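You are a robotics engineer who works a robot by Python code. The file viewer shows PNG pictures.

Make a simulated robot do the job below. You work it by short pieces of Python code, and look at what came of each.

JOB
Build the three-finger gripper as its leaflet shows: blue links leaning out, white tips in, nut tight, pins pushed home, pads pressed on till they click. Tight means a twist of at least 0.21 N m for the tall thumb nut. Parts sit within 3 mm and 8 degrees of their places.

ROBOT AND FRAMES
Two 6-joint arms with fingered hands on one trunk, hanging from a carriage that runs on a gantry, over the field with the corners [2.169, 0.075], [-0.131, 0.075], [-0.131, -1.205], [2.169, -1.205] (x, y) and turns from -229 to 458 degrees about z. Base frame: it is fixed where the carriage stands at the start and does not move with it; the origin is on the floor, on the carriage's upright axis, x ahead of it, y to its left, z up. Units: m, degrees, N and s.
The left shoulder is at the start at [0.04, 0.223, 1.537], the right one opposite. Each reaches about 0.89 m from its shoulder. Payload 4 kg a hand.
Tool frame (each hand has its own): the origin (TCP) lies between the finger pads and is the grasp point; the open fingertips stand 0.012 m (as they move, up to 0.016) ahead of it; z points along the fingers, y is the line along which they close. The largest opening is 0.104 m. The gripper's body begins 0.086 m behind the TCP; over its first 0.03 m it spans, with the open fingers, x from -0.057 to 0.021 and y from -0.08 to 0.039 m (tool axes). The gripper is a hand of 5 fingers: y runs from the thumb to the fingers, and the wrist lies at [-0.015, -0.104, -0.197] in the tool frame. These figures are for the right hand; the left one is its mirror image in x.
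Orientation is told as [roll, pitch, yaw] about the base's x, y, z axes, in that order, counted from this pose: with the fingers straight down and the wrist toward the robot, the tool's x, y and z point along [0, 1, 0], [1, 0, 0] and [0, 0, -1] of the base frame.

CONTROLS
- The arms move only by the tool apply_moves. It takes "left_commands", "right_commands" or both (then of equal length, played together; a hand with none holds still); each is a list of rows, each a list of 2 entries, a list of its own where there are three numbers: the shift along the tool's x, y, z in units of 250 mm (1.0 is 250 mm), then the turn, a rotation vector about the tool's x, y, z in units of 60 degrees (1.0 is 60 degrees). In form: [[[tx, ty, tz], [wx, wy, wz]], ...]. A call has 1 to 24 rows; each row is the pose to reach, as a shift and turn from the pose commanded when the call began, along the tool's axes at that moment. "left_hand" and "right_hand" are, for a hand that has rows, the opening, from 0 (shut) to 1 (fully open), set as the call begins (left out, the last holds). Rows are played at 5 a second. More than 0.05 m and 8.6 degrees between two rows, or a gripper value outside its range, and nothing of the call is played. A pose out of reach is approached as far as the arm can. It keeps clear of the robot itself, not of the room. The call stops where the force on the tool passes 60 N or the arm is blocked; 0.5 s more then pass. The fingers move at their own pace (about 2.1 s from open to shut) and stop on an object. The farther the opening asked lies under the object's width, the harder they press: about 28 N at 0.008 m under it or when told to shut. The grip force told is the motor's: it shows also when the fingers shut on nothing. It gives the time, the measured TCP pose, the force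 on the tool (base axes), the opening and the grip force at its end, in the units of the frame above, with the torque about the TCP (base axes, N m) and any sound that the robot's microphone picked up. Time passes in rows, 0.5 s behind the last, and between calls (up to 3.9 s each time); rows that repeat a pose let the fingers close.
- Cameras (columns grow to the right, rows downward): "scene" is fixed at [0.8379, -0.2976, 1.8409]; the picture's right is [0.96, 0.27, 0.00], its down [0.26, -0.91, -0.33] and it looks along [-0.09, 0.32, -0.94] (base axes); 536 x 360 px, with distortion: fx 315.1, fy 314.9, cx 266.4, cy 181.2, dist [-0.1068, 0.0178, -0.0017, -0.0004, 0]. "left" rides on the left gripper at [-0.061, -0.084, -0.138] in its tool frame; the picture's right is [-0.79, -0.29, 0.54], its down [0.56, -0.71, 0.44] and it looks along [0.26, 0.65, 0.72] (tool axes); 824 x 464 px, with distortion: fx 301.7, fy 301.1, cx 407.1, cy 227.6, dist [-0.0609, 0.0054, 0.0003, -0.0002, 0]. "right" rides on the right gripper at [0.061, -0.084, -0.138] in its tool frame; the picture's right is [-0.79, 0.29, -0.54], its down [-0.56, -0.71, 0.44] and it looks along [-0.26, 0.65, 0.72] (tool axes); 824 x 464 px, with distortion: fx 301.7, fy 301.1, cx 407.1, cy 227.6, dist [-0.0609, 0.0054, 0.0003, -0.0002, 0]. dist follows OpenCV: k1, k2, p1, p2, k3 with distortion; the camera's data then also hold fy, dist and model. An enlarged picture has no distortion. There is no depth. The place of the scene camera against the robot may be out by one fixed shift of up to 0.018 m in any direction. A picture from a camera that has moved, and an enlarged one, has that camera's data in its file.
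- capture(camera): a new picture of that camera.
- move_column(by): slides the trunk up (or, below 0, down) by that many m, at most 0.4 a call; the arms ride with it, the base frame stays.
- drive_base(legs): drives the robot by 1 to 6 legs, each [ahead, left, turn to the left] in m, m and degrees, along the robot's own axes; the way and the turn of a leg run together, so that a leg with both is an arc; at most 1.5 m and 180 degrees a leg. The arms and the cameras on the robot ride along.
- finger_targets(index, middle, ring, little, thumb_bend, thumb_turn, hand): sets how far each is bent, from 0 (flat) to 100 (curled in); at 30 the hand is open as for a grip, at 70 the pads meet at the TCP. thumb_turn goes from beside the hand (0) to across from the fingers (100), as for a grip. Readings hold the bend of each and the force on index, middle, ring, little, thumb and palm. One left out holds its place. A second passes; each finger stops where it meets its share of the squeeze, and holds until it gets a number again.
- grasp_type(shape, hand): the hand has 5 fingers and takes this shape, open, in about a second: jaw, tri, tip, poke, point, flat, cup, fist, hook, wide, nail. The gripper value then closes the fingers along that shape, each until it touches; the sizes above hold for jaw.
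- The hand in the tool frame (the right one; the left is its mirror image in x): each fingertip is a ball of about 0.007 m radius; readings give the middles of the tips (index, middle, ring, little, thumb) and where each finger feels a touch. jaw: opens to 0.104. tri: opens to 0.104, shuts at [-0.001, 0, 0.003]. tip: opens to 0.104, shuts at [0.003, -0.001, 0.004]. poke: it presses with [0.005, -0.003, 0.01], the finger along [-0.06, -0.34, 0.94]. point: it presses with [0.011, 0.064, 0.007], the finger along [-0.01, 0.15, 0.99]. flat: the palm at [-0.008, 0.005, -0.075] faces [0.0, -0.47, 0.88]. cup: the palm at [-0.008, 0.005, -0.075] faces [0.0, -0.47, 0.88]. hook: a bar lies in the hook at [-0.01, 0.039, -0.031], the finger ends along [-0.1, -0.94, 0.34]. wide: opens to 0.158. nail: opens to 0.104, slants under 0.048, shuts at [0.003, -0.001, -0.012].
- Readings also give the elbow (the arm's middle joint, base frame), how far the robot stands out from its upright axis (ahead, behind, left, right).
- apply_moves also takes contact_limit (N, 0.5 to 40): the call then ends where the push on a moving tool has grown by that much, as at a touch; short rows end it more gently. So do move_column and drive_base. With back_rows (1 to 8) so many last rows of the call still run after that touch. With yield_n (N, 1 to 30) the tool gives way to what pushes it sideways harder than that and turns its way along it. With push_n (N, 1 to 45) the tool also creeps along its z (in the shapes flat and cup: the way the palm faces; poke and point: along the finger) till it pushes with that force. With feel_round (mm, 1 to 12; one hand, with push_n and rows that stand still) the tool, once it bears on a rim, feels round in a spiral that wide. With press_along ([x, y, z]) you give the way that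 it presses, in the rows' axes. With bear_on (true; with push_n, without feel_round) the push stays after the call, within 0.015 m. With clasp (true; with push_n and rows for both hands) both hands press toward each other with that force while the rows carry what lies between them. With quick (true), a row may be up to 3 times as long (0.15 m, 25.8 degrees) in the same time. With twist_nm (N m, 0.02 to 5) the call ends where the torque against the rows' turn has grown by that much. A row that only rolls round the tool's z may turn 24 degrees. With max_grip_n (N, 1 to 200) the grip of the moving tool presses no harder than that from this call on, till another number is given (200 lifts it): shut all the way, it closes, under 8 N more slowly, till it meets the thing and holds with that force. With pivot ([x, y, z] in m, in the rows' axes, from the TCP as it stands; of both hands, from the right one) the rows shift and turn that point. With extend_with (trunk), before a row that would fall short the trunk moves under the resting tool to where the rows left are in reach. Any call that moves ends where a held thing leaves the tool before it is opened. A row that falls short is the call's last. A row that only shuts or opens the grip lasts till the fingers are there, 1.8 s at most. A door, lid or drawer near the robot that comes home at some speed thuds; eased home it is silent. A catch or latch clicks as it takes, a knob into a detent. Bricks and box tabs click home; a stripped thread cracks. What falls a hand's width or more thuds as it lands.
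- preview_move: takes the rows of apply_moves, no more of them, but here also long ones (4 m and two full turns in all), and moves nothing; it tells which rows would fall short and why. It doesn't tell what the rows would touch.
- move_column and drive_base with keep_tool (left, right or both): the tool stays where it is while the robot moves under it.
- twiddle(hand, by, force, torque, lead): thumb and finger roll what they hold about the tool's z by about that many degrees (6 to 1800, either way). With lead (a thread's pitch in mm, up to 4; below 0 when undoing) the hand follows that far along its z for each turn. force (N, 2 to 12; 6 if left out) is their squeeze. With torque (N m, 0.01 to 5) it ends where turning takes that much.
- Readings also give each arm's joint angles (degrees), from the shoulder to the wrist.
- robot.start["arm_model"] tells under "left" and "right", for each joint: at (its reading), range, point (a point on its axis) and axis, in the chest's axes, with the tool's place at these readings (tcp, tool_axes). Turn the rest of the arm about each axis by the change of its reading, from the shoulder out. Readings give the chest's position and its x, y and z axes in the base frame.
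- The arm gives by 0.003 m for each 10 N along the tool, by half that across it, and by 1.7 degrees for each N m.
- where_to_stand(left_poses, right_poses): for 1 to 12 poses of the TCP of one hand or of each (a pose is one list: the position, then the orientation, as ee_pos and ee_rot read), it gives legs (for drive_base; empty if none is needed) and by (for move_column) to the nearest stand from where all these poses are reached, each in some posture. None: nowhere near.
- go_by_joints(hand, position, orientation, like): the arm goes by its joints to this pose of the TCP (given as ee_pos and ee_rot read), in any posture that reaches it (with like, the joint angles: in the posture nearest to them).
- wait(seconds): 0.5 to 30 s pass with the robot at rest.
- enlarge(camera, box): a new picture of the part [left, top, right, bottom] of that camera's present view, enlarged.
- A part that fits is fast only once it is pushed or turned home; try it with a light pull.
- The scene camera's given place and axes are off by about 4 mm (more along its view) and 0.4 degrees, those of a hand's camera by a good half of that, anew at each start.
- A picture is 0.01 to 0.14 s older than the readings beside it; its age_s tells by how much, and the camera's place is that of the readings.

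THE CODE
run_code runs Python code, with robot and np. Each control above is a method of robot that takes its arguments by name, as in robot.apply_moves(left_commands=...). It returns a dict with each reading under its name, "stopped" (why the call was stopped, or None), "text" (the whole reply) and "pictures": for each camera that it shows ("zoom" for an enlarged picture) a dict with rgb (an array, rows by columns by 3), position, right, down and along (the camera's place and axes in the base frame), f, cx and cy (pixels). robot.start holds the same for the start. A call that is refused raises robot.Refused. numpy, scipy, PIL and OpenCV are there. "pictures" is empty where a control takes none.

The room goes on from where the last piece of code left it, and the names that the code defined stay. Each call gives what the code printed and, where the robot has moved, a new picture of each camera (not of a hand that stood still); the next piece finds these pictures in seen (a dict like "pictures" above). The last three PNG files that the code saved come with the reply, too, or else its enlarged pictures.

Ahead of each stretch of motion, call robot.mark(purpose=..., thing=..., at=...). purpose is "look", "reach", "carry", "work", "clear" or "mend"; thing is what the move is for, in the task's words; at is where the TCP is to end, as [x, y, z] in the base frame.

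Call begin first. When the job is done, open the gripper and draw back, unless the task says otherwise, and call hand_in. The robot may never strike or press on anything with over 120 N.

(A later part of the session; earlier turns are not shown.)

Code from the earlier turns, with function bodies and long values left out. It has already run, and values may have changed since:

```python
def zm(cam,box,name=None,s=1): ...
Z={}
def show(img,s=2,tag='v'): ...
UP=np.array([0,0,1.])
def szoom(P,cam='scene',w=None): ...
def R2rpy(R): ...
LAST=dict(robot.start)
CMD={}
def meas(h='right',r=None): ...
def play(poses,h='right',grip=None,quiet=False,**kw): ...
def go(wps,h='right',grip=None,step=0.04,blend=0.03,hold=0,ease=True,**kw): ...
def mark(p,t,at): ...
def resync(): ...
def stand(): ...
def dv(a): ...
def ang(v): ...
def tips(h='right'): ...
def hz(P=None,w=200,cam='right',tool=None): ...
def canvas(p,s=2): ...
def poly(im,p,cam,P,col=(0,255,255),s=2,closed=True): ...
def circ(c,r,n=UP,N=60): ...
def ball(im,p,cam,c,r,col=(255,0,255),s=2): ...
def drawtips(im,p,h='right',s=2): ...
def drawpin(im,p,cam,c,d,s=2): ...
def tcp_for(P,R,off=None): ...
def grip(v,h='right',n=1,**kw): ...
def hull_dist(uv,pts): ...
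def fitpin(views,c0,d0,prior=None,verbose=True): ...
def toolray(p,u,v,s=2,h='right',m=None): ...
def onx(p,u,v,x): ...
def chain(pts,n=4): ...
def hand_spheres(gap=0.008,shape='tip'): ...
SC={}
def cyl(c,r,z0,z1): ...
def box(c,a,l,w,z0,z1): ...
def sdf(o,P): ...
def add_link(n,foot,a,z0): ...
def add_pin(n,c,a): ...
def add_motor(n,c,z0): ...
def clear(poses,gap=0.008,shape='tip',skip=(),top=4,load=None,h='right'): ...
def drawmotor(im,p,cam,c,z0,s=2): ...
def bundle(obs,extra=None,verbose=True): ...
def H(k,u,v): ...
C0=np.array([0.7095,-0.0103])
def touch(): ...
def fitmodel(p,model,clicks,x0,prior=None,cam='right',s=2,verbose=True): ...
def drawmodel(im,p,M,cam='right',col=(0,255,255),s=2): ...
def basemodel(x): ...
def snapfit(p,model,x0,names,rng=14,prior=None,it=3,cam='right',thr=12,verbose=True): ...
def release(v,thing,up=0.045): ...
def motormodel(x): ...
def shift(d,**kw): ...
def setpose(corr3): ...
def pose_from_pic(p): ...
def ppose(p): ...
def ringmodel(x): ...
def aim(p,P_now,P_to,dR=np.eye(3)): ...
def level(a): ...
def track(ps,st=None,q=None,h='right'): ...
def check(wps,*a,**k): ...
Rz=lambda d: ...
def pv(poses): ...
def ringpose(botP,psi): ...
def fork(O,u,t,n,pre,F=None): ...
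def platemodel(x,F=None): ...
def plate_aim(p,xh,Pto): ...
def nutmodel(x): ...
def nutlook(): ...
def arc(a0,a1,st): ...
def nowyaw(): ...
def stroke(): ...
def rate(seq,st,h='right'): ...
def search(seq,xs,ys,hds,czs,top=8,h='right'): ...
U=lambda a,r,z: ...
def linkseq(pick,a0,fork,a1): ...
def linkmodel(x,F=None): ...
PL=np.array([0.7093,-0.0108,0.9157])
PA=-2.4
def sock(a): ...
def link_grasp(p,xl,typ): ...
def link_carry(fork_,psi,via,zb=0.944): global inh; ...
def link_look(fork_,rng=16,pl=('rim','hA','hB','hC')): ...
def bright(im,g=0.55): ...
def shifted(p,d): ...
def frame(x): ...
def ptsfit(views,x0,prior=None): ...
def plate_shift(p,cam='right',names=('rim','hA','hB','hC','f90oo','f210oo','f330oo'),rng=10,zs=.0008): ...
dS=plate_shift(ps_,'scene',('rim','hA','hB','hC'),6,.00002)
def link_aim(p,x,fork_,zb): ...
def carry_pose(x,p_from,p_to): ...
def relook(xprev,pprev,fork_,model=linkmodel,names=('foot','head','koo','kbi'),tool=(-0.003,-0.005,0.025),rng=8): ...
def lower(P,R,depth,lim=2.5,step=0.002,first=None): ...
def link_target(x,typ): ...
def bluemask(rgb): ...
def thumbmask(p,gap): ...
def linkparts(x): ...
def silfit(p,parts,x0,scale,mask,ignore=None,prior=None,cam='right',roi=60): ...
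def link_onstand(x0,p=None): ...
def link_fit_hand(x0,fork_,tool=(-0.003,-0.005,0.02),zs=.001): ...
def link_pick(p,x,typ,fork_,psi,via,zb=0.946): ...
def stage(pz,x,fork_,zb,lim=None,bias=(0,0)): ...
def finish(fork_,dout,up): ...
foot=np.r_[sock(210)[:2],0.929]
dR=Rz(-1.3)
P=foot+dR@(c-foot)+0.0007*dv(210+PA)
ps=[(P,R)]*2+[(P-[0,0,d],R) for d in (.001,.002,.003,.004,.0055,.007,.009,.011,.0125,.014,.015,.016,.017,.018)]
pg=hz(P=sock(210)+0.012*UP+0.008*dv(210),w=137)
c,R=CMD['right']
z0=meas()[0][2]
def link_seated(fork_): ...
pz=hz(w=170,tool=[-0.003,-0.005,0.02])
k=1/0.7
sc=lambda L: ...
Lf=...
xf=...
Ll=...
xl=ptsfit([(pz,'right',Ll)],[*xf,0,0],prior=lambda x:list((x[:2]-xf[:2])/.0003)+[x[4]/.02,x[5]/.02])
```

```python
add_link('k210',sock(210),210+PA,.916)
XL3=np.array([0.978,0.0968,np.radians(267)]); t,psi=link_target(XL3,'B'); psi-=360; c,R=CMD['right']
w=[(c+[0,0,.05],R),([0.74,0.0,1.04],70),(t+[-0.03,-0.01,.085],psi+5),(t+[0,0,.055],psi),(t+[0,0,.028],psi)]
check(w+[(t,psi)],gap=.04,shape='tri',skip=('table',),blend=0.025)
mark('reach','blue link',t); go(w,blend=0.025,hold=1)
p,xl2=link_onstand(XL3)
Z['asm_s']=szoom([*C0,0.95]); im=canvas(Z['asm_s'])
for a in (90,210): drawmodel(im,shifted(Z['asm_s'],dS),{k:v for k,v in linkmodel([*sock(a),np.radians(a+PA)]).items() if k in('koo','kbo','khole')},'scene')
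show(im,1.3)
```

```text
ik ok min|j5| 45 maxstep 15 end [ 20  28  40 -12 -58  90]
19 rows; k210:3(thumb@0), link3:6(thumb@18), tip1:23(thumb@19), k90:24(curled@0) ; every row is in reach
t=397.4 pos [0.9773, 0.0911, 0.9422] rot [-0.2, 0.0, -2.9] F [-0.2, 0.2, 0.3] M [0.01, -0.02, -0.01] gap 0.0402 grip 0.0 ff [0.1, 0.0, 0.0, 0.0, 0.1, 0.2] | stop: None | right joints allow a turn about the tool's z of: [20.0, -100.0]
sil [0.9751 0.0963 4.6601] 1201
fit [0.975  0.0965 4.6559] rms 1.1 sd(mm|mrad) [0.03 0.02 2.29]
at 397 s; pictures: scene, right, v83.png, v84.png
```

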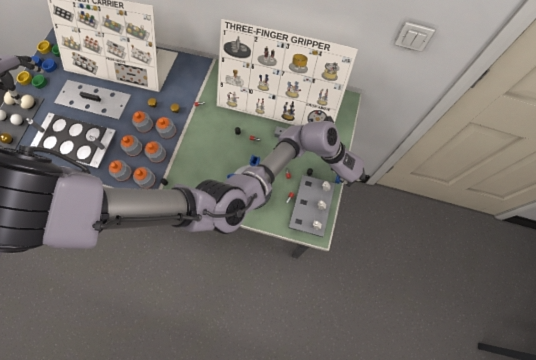

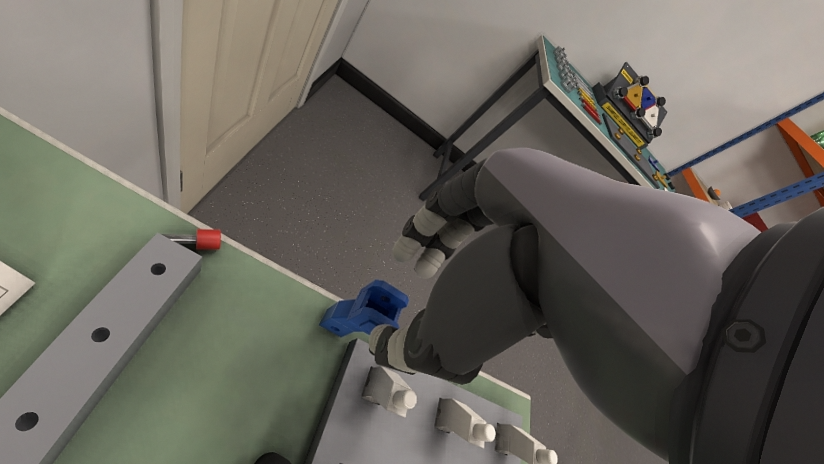

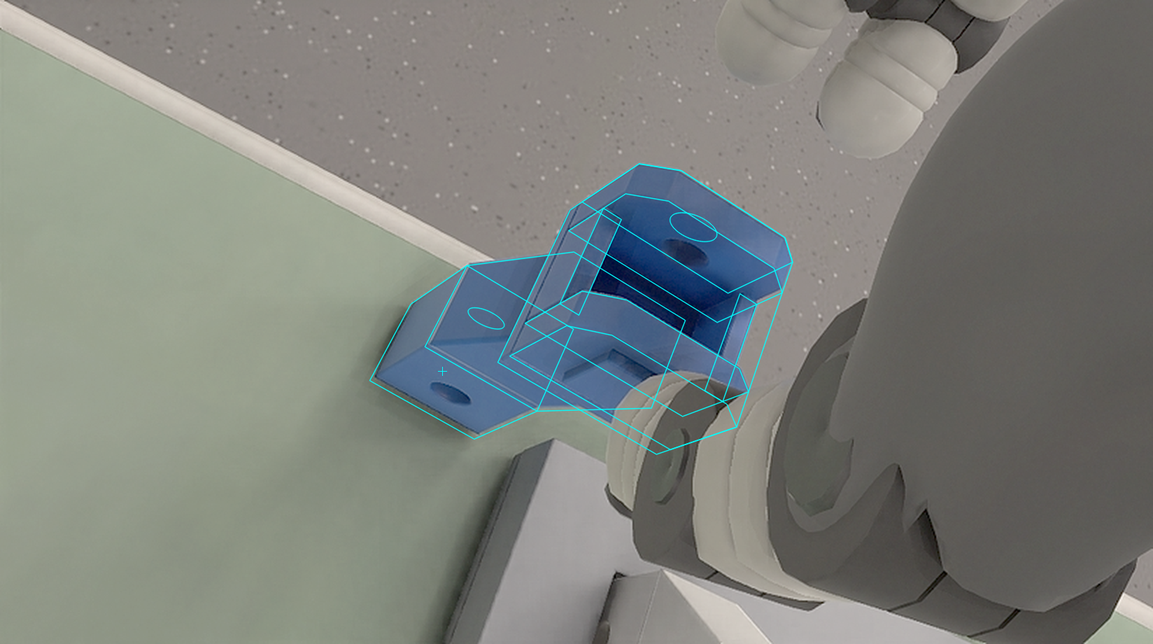

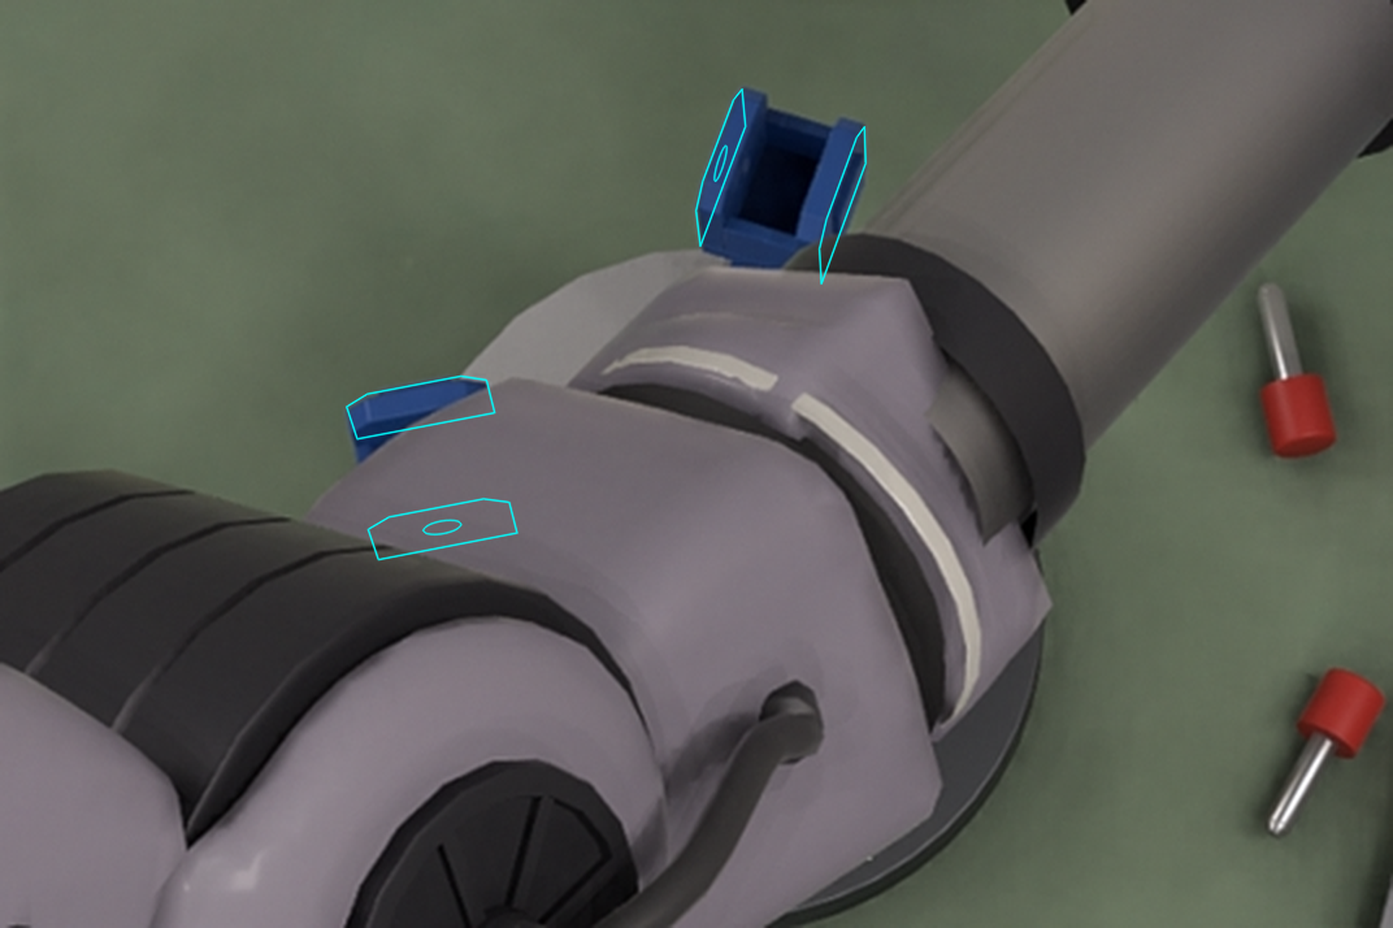

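```python
import inspect
full=robot.capture(camera='right')['pictures']['right']; show(full,1.5)
Z['pf_h']=hz(P=[0.980,0.21,0.857],w=140); show(bright(Z['pf_h']['rgb']),1)
sc=robot.capture(camera='scene')['pictures']['scene']; show(sc,2)
print(meas(),stand(), LAST['right_joint angles'])
```

```text
(array([0.9773, 0.0911, 0.9422]), array([[ 0.0506,  0.9987, -0.0002],
       [ 0.9987, -0.0506, -0.0035],
       [-0.0035,  0.    , -1.    ]])) (0.3162, -0.3298, 90.2, 1.5034) [17.3, 30.3, 0.0, 47.8, -9.0, -64.0, 88.0]
at 397 s; pictures: v85.png, v86.png, v87.png
```

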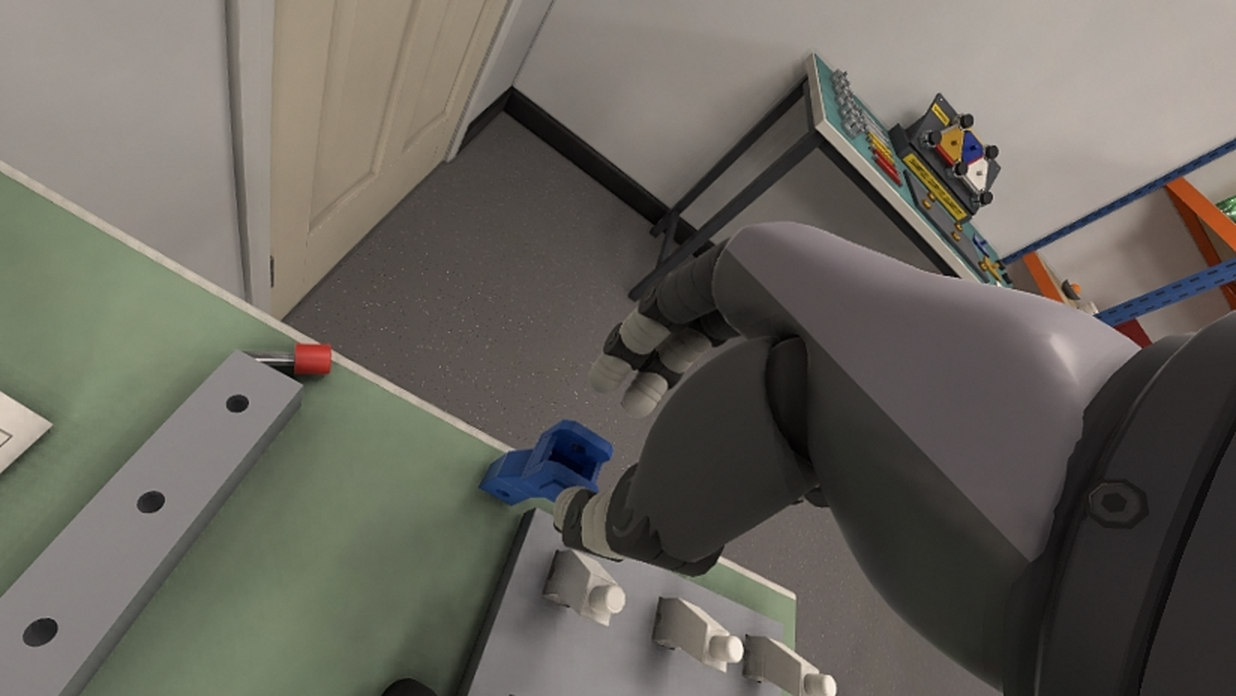

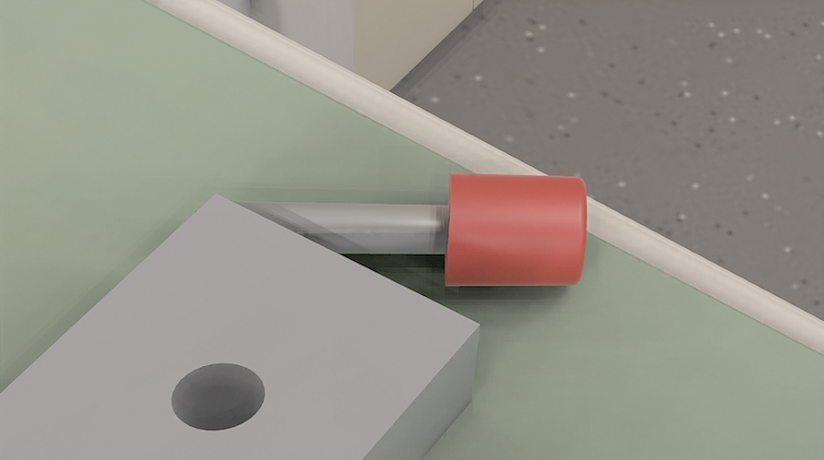

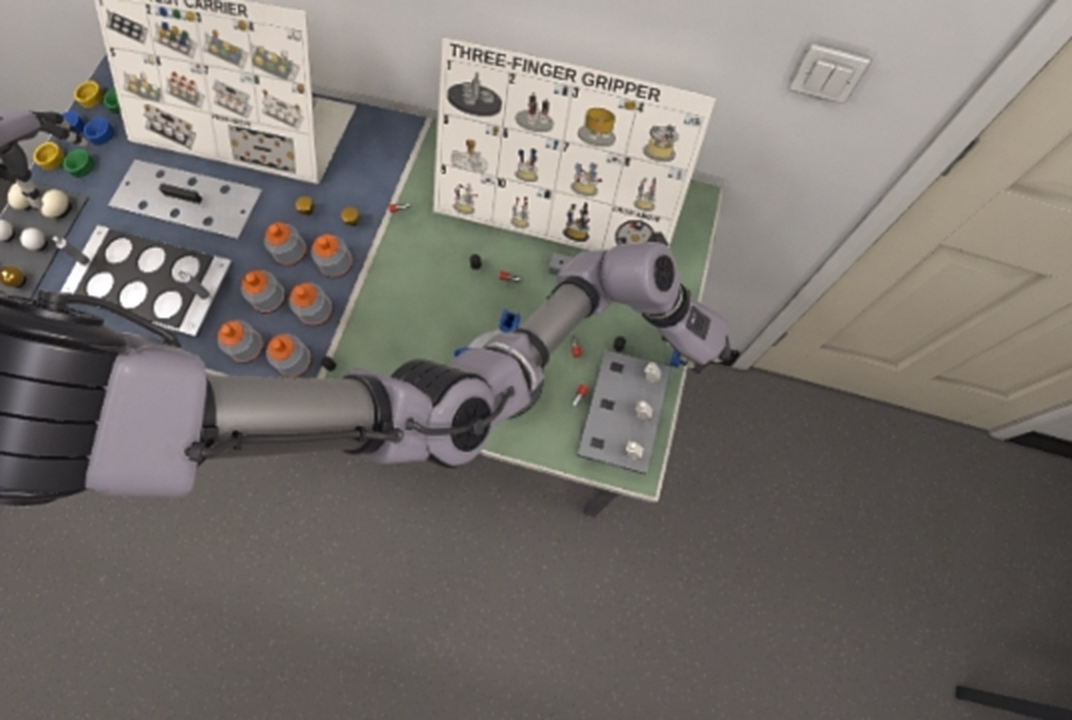

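```python
Z['tips_h3']=zm('right',[345,352,575,464]); show(Z['tips_h3'],1.5)
Z['tip1_h3']=zm('right',[345,350,455,430]); show(Z['tip1_h3'],1.5)
P_,R_=link_grasp(p,xl2,'B'); print(P_,R2rpy(R_),CMD['right'][0])
print(list(SC.keys()))
via=[(np.array([0.86,0.02,1.035]),30)]
w=[(P_,R_),(P_+[0,0,.105],R_)]+via+[(np.r_[sock(330)[:2],1.02],57.6),(np.r_[sock(330)[:2],.982],57.6)]
check(w,gap=.022,shape='tri',skip=('table','link3'))
```

```text
[0.9752 0.0891 0.917 ] [ 0.1419  0.04   -3.2318] [0.9775 0.09   0.943 ]
['table', 'leaflet', 'wall', 'nbr', 'base', 'holder', 'rack', 'tip1', 'tip2', 'tip3', 'link3', 'pad1', 'pad2', 'pad3', 'pa', 'pb', 'pd', 'pe', 'pf', 'pc', 'mA', 'mB', 'mC', 'ring', 'plate', 'nutf', 'k90', 'k210']
ik ok min|j5| 54 maxstep 13 end [-35  28 116  -8 -54  58]
12 rows; nutf:26(index@12), tip1:30(thumb@1), plate:33(index@12), k90:33(index@12) ; every row is in reach
at 397 s; pictures: scene, v88.png, v89.png
```

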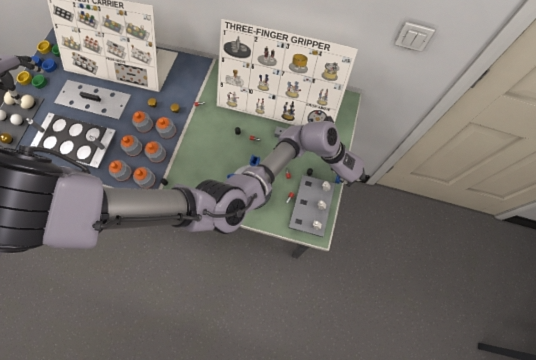

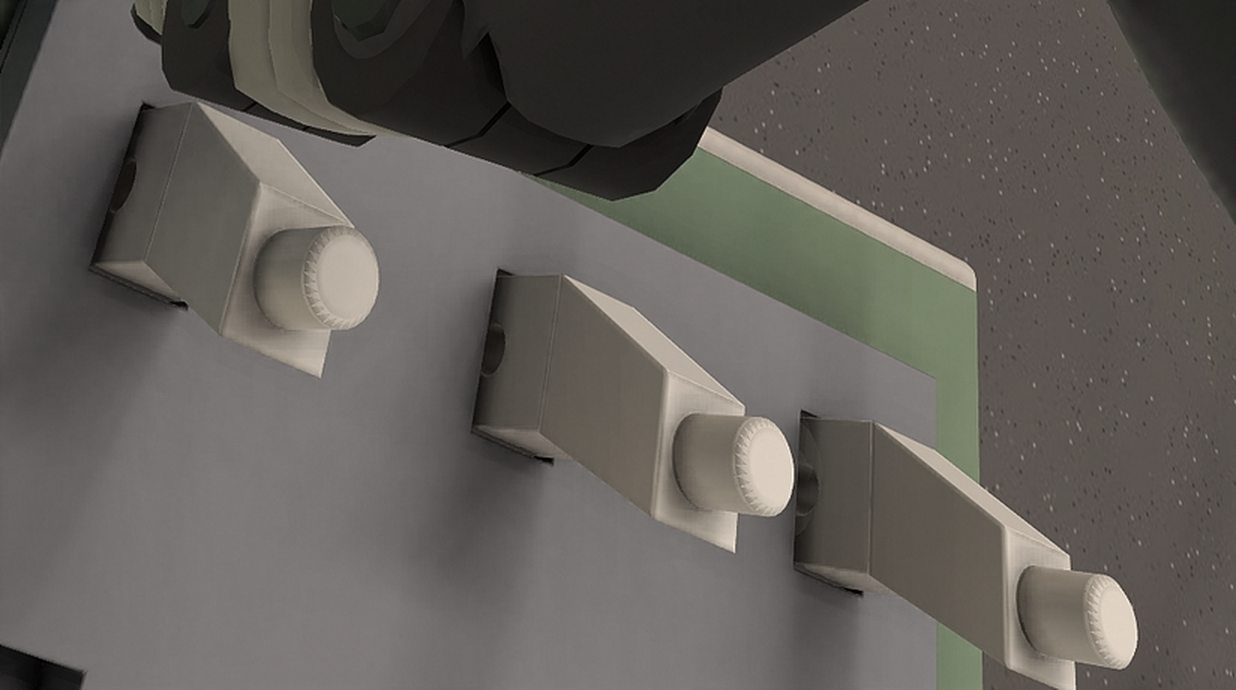

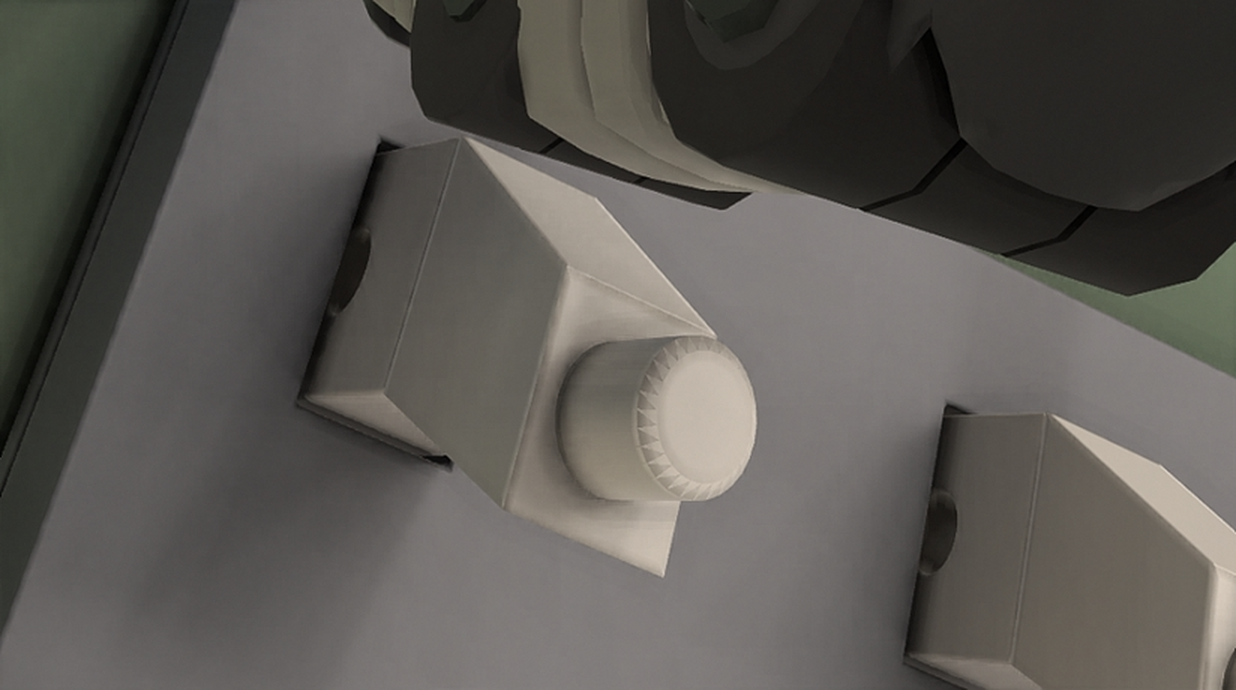

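```python
Pcmd0=CMD['right'][0].copy(); del SC['link3']
pz,x=link_pick(p,xl2,'B',330,57.6,[(np.array([0.86,0.02,1.03]),30)])
```

```text
t=398.4 pos [0.974, 0.0899, 0.9147] rot [0.3, 0.1, -2.9] F [0.6, -0.4, 0.9] M [-0.03, 0.02, 0.02] gap 0.0402 grip 0.1 ff [0.0, 0.1, 0.0, 0.0, 0.0, 0.1] | stop: None | right joints allow a turn about the tool's z of: [10.0, -80.0]
ik ok min|j5| 57 maxstep 12 end [-39  35 121  -6 -57  64]
12 rows; plate:7(load@12), rack:8(load@0), nutf:17(load@12), tip1:21(load@0) ; every row is in reach
t=400.1 pos [0.974, 0.0898, 0.9148] rot [0.2, 0.0, -3.0] F [-0.7, 0.5, -0.4] M [-0.01, -0.01, 0.02] gap 0.0224 grip 17.6 ff [8.0, 7.9, 0.1, 0.1, 15.9, 0.0] | stop: None | right joints allow a turn about the tool's z of: [10.0, -80.0]
['right_touch: [[0.0069, 0.0141, 0.0044], [-0.0099, 0.0137, 0.0028], -, -, [0.0001, -0.0116, 0.0016]]']
t=403.2 pos [0.7494, -0.0379, 1.0088] rot [0.1, 0.2, 57.8] F [0.0, -0.3, -0.2] M [0.04, -0.02, -0.02] gap 0.0222 grip 18.3 ff [7.9, 7.8, 0.0, 0.1, 15.7, 0.1] | stop: None | right joints allow a turn about the tool's z of: [80.0, -60.0]
fit [ 0.7082 -0.0103  0.9154] rms 1.83 sd(mm|mrad) [0.02 0.02 0.07]
sil [ 0.7456 -0.0339  0.946   5.7171 -0.0178 -0.001 ] 573
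fit [ 0.7458 -0.0337  0.9452  5.7164 -0.0108  0.0041] rms 0.71 sd(mm|mrad) [0.08 0.05 0.2  1.98 1.44 0.9 ]
out 1.04 tang 0.00 up 30.30 [327.5662  -1.0195  -0.0593]
out 1.09 tang -0.22 up 29.51 [327.5239  -0.6211   0.2364]
at 403 s; pictures: scene, right, v90.png
```

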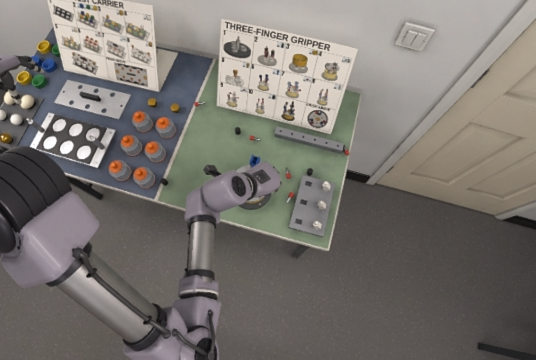

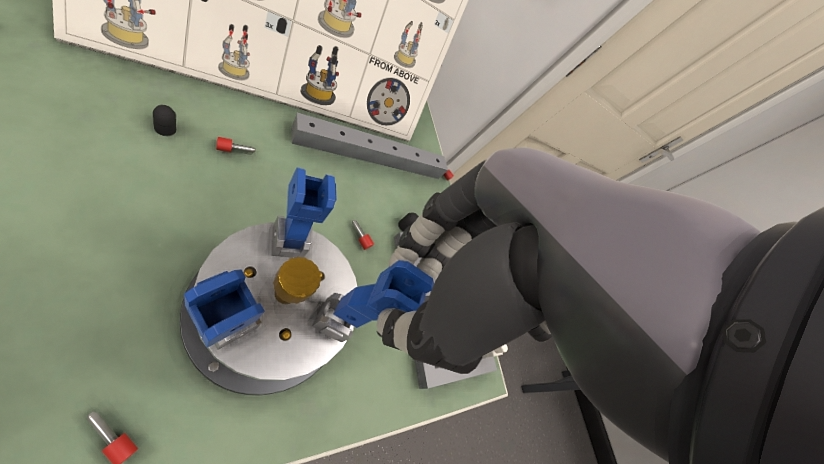

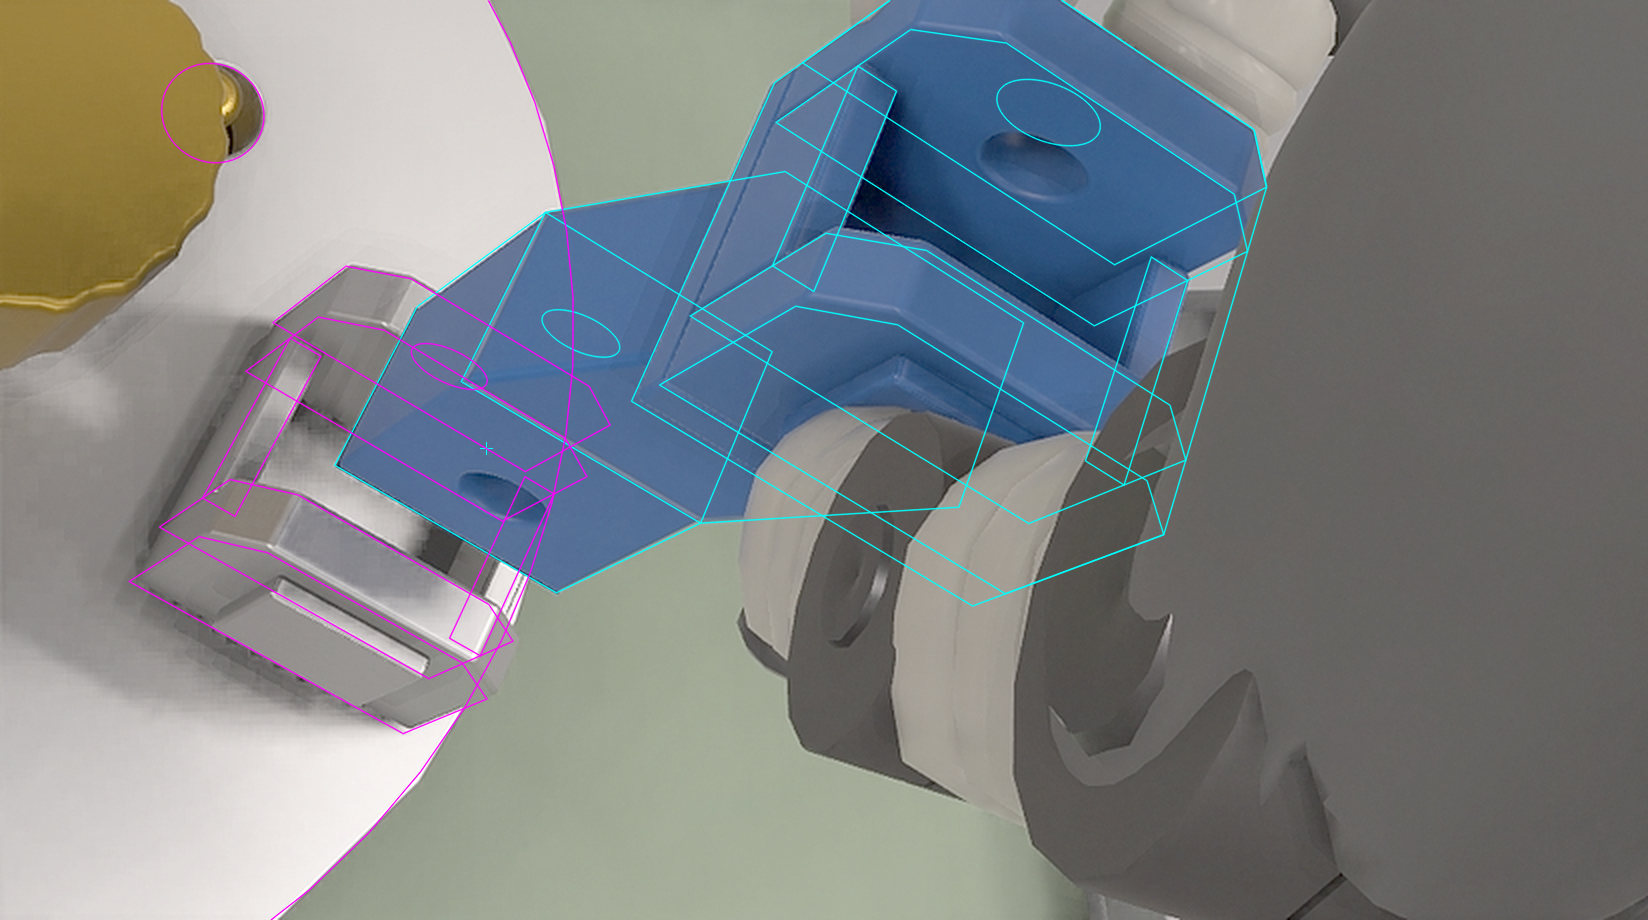

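```python
stage(pz,x,330,0.9405)
pz0,x0=pz,x
pz,x=link_fit_hand(lambda q:carry_pose(x0,pz0,q),330,zs=.0006)
```

```text
t=404.5 pos [0.7484, -0.0367, 1.0039] rot [0.8, 0.4, 57.9] F [0.0, 0.0, -0.5] M [0.03, -0.01, 0.03] gap 0.0223 grip 17.2 ff [7.9, 8.3, 0.0, 0.0, 16.1, 0.0] | stop: None | right joints allow a turn about the tool's z of: [90.0, -60.0]
fit [ 0.7102 -0.0096  0.9145] rms 1.65 sd(mm|mrad) [0.02 0.02 0.07]
sil [ 0.7446 -0.0327  0.9397 -0.5892 -0.0042 -0.0032] 587
fit [ 0.7446 -0.0326  0.9395 -0.5957 -0.0023  0.0008] rms 0.59 sd(mm|mrad) [0.07 0.04 0.16 1.87 1.24 0.78]
out -0.51 tang -0.43 up 24.03 [-33.7597  -0.2391  -0.1814]
out -0.54 tang -0.46 up 23.84 [-34.1304  -0.1332   0.0466]
at 405 s; pictures: scene, right, v91.png
```

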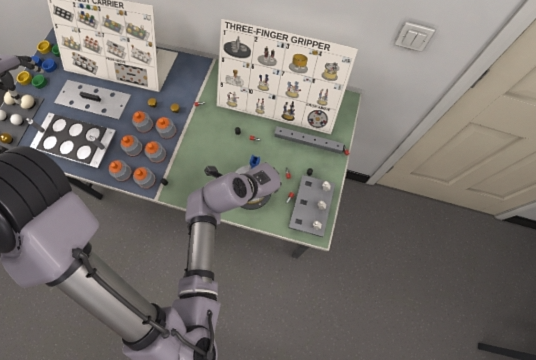

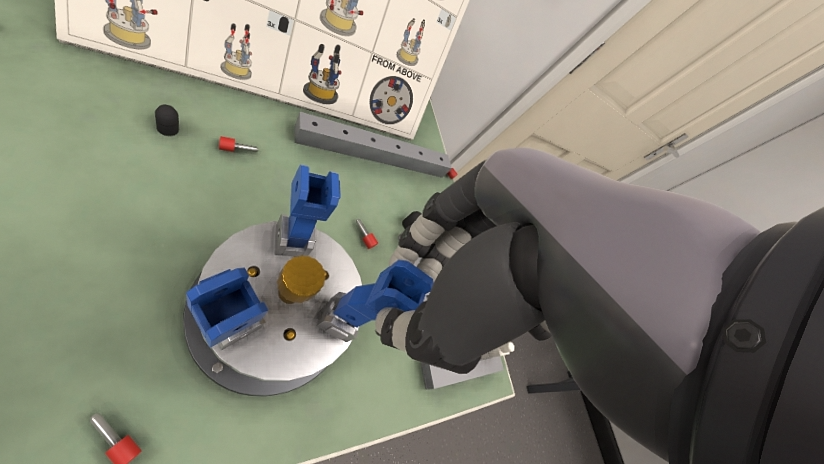

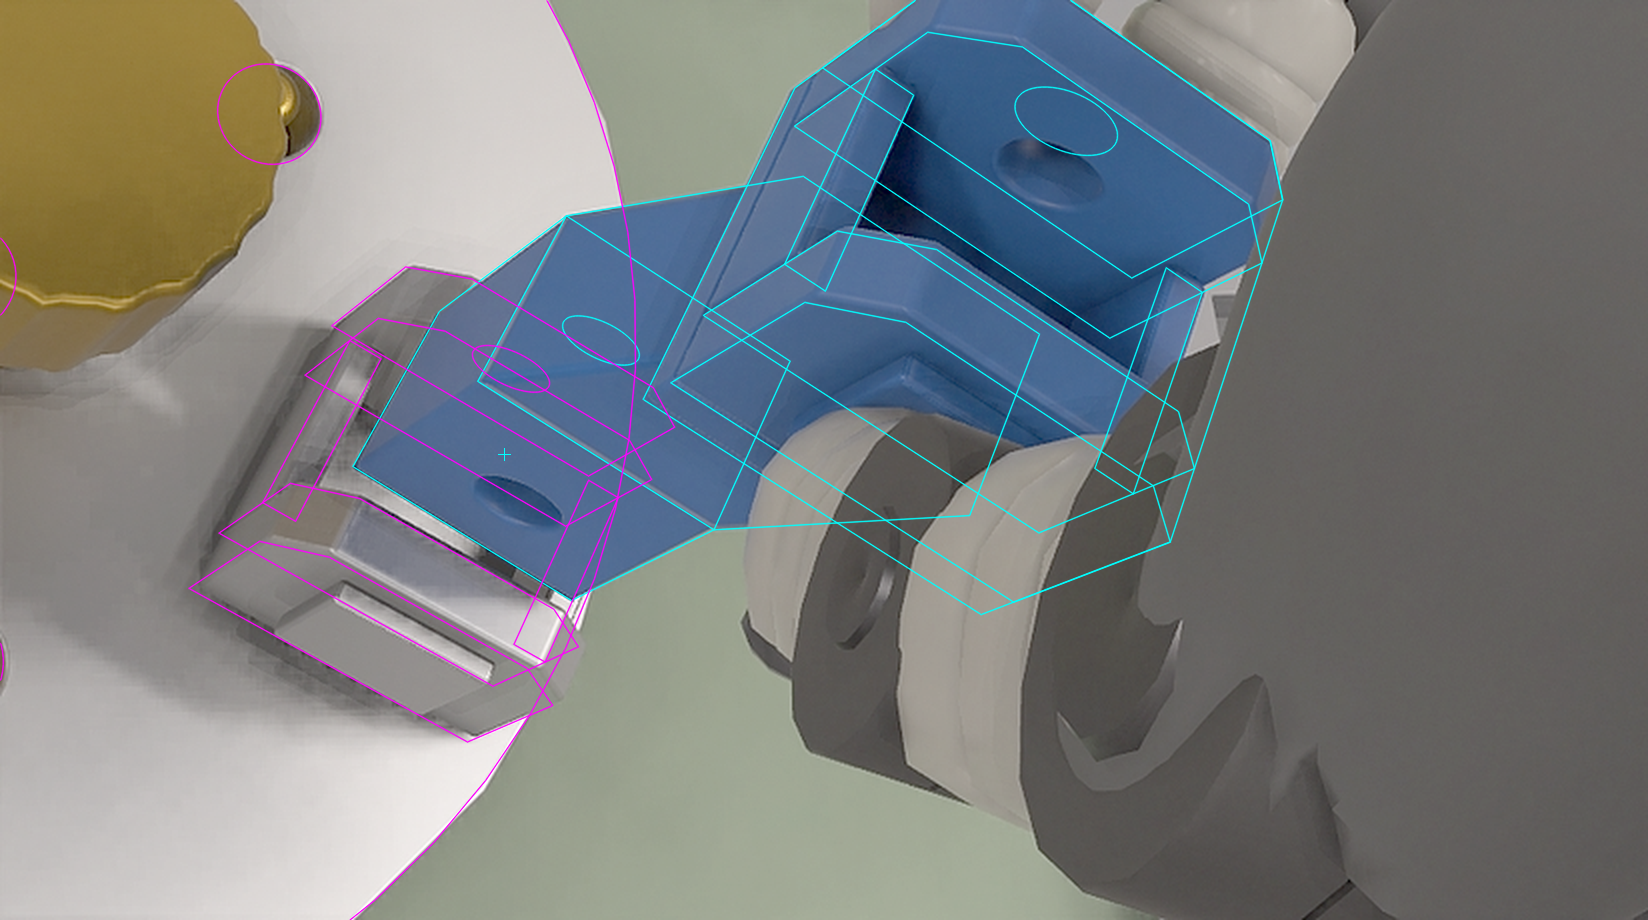

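```python
mark('carry','blue link',np.r_[sock(330)[:2],0.982])
x[3]=np.radians(-33.6)
stage(pz,x,330,PL[2]+0.0135,lim=2.5)
pz0,x0=pz,x
pz,x=link_fit_hand(lambda q:carry_pose(x0,pz0,q),330,zs=.0004)
q=hz(P=sock(330)+[0,0,.014],w=90); show(bright(q['rgb']),1.3)
```

```text
t=406.5 pos [0.7504, -0.0374, 0.9941] rot [0.7, 0.4, 58.9] F [-0.1, 0.4, 0.3] M [0.06, -0.05, 0.02] gap 0.0223 grip 18.0 ff [8.3, 8.4, 0.0, 0.0, 15.9, 0.0] | stop: None | right joints allow a turn about the tool's z of: [90.0, -60.0]
fit [ 0.7084 -0.0107  0.9144] rms 1.72 sd(mm|mrad) [0.02 0.02 0.07]
sil [ 0.7473 -0.0314  0.9293 -0.5621 -0.0409 -0.035 ] 1871
fit [ 0.7473 -0.0315  0.9294 -0.5638 -0.0422 -0.0318] rms 0.8 sd(mm|mrad) [0.07 0.04 0.11 2.09 1.31 0.78]
out 1.09 tang -3.01 up 13.63 [-32.2046  -2.3428  -2.0077]
out 1.13 tang -2.89 up 13.72 [-32.3026  -2.4185  -1.8221]
at 406 s; pictures: scene, right, v92.png, v93.png
```

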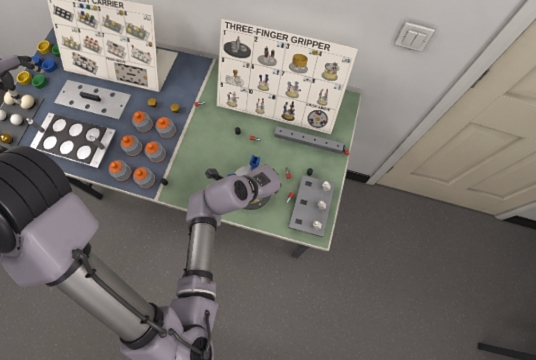

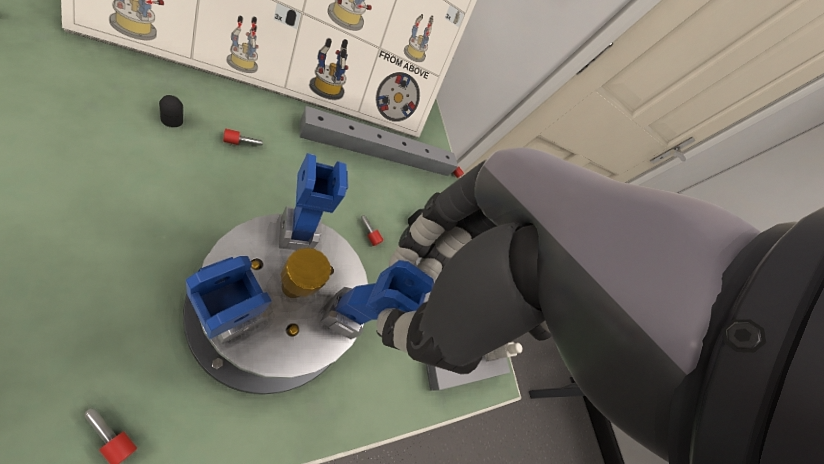

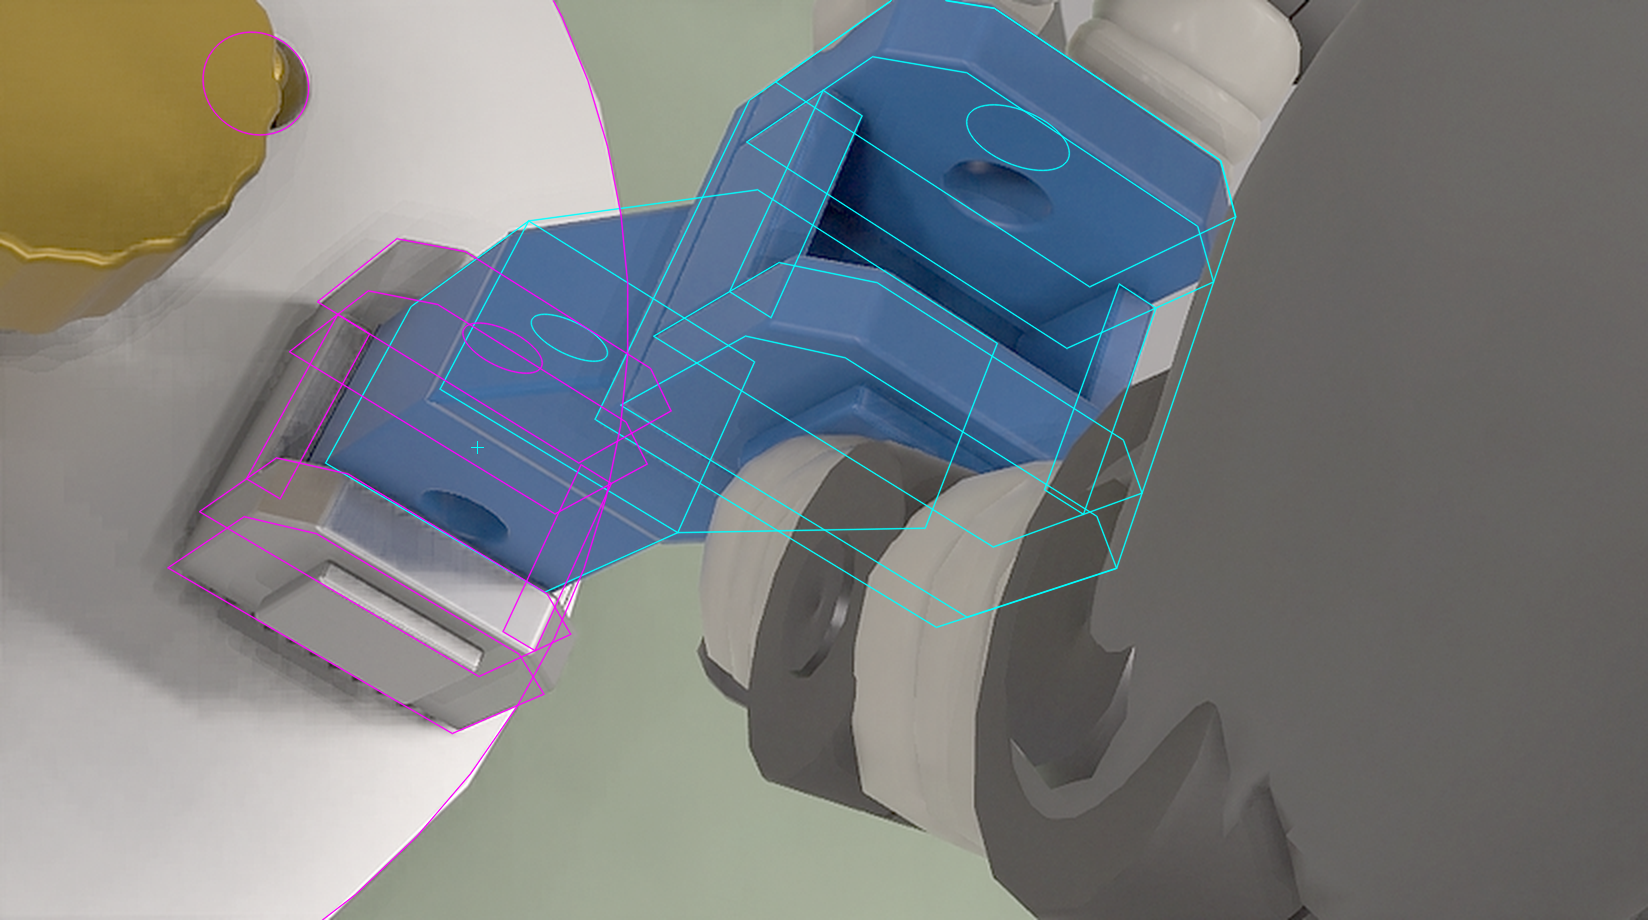

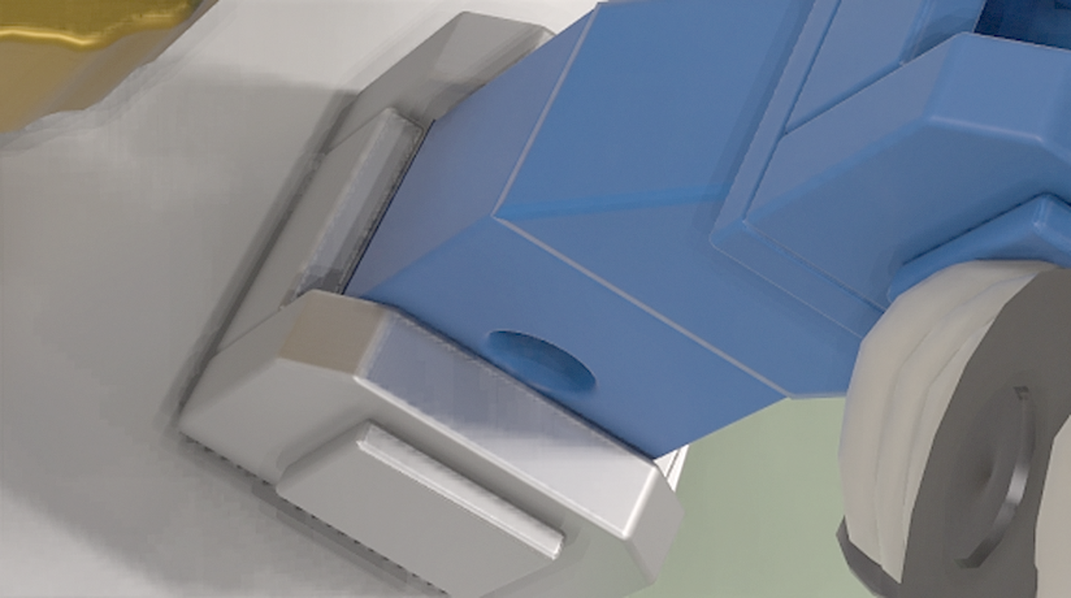

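```python
x=carry_pose(x0,pz0,pz)
d=(x[:3]-sock(330))*1000; print('out %.2f tang %.2f up %.2f'%(d@dv(330+PA),d@dv(330+PA-90),d[2]),np.degrees(x[3:]))
qs=shifted(q,np.array([0.7084,-0.0107,0.9144])-PL)
xq=carry_pose(x0,pz0,qs)
pb=dict(qs); pb['rgb']=bright(qs['rgb']); im=canvas(pb); drawmodel(im,qs,linkmodel(xq)); drawmodel(im,qs,platemodel([*PL,np.radians(PA)]),col=(255,0,255)); show(im,.8)
```

```text
out -0.04 tang 0.04 up 13.57 [-32.5987  -0.2544   0.1233]
at 406 s; pictures: v94.png
```

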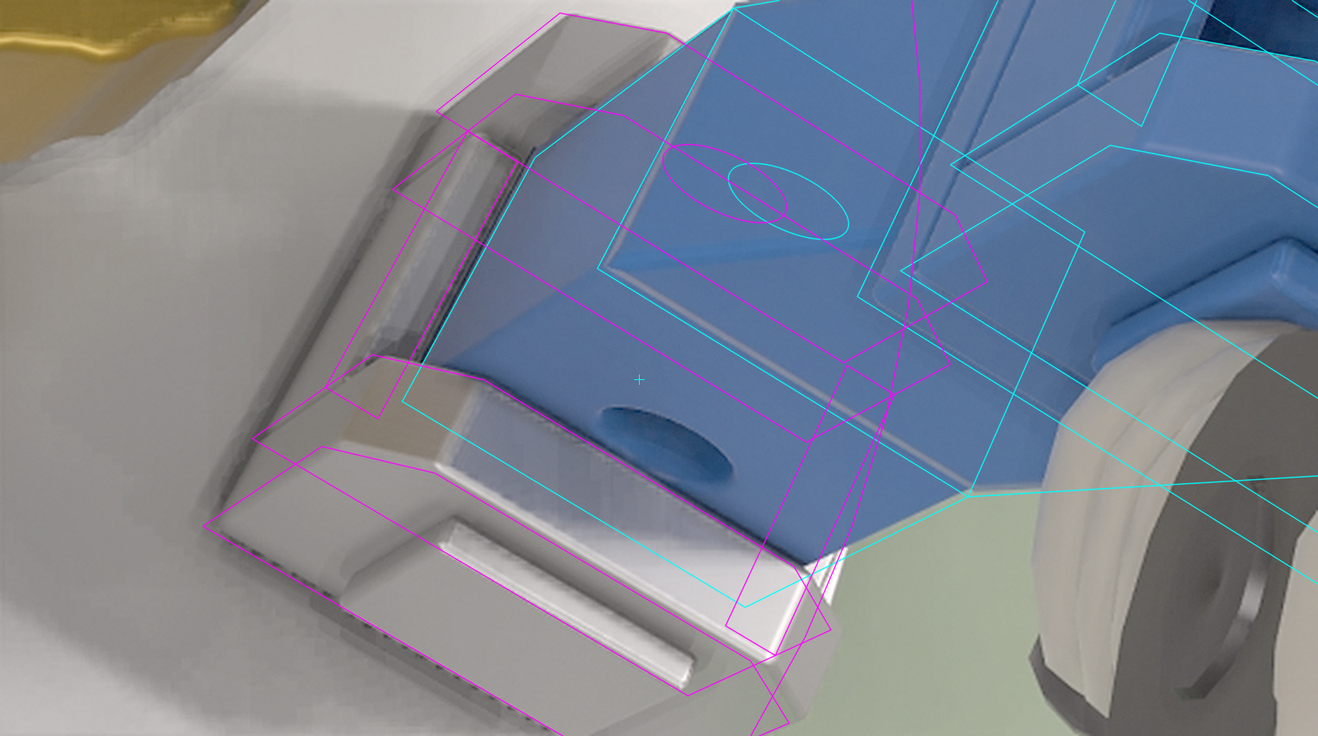

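```python
finish(330,0.0002,0.0136)
q=hz(w=175,tool=[-0.003,-0.005,0.02]); show(bright(q['rgb']),1.3)
```

```text
t=409.9 pos [0.7483, -0.0387, 0.9805] rot [0.7, 0.4, 58.9] F [0.2, 0.8, 1.3] M [-0.07, 0.02, 0.05] gap 0.0223 grip 18.1 ff [8.2, 7.5, 0.0, 0.0, 15.6, 0.1] | stop: stopped in row 15 (right hand): the force on the tool changed by as much as was asked; the commanded pose now lies on the row's line, as far along as the tool got | right joints allow a turn about the tool's z of: [90.0, -60.0] / stopped in row 15 (right hand): the force on the tool changed by as much as was asked; the commanded pose now lies on the row's line, as far along as the tool got
  ended 3.5 mm from aim
foot over floor 0.0
at 410 s; pictures: scene, right, v95.png
```

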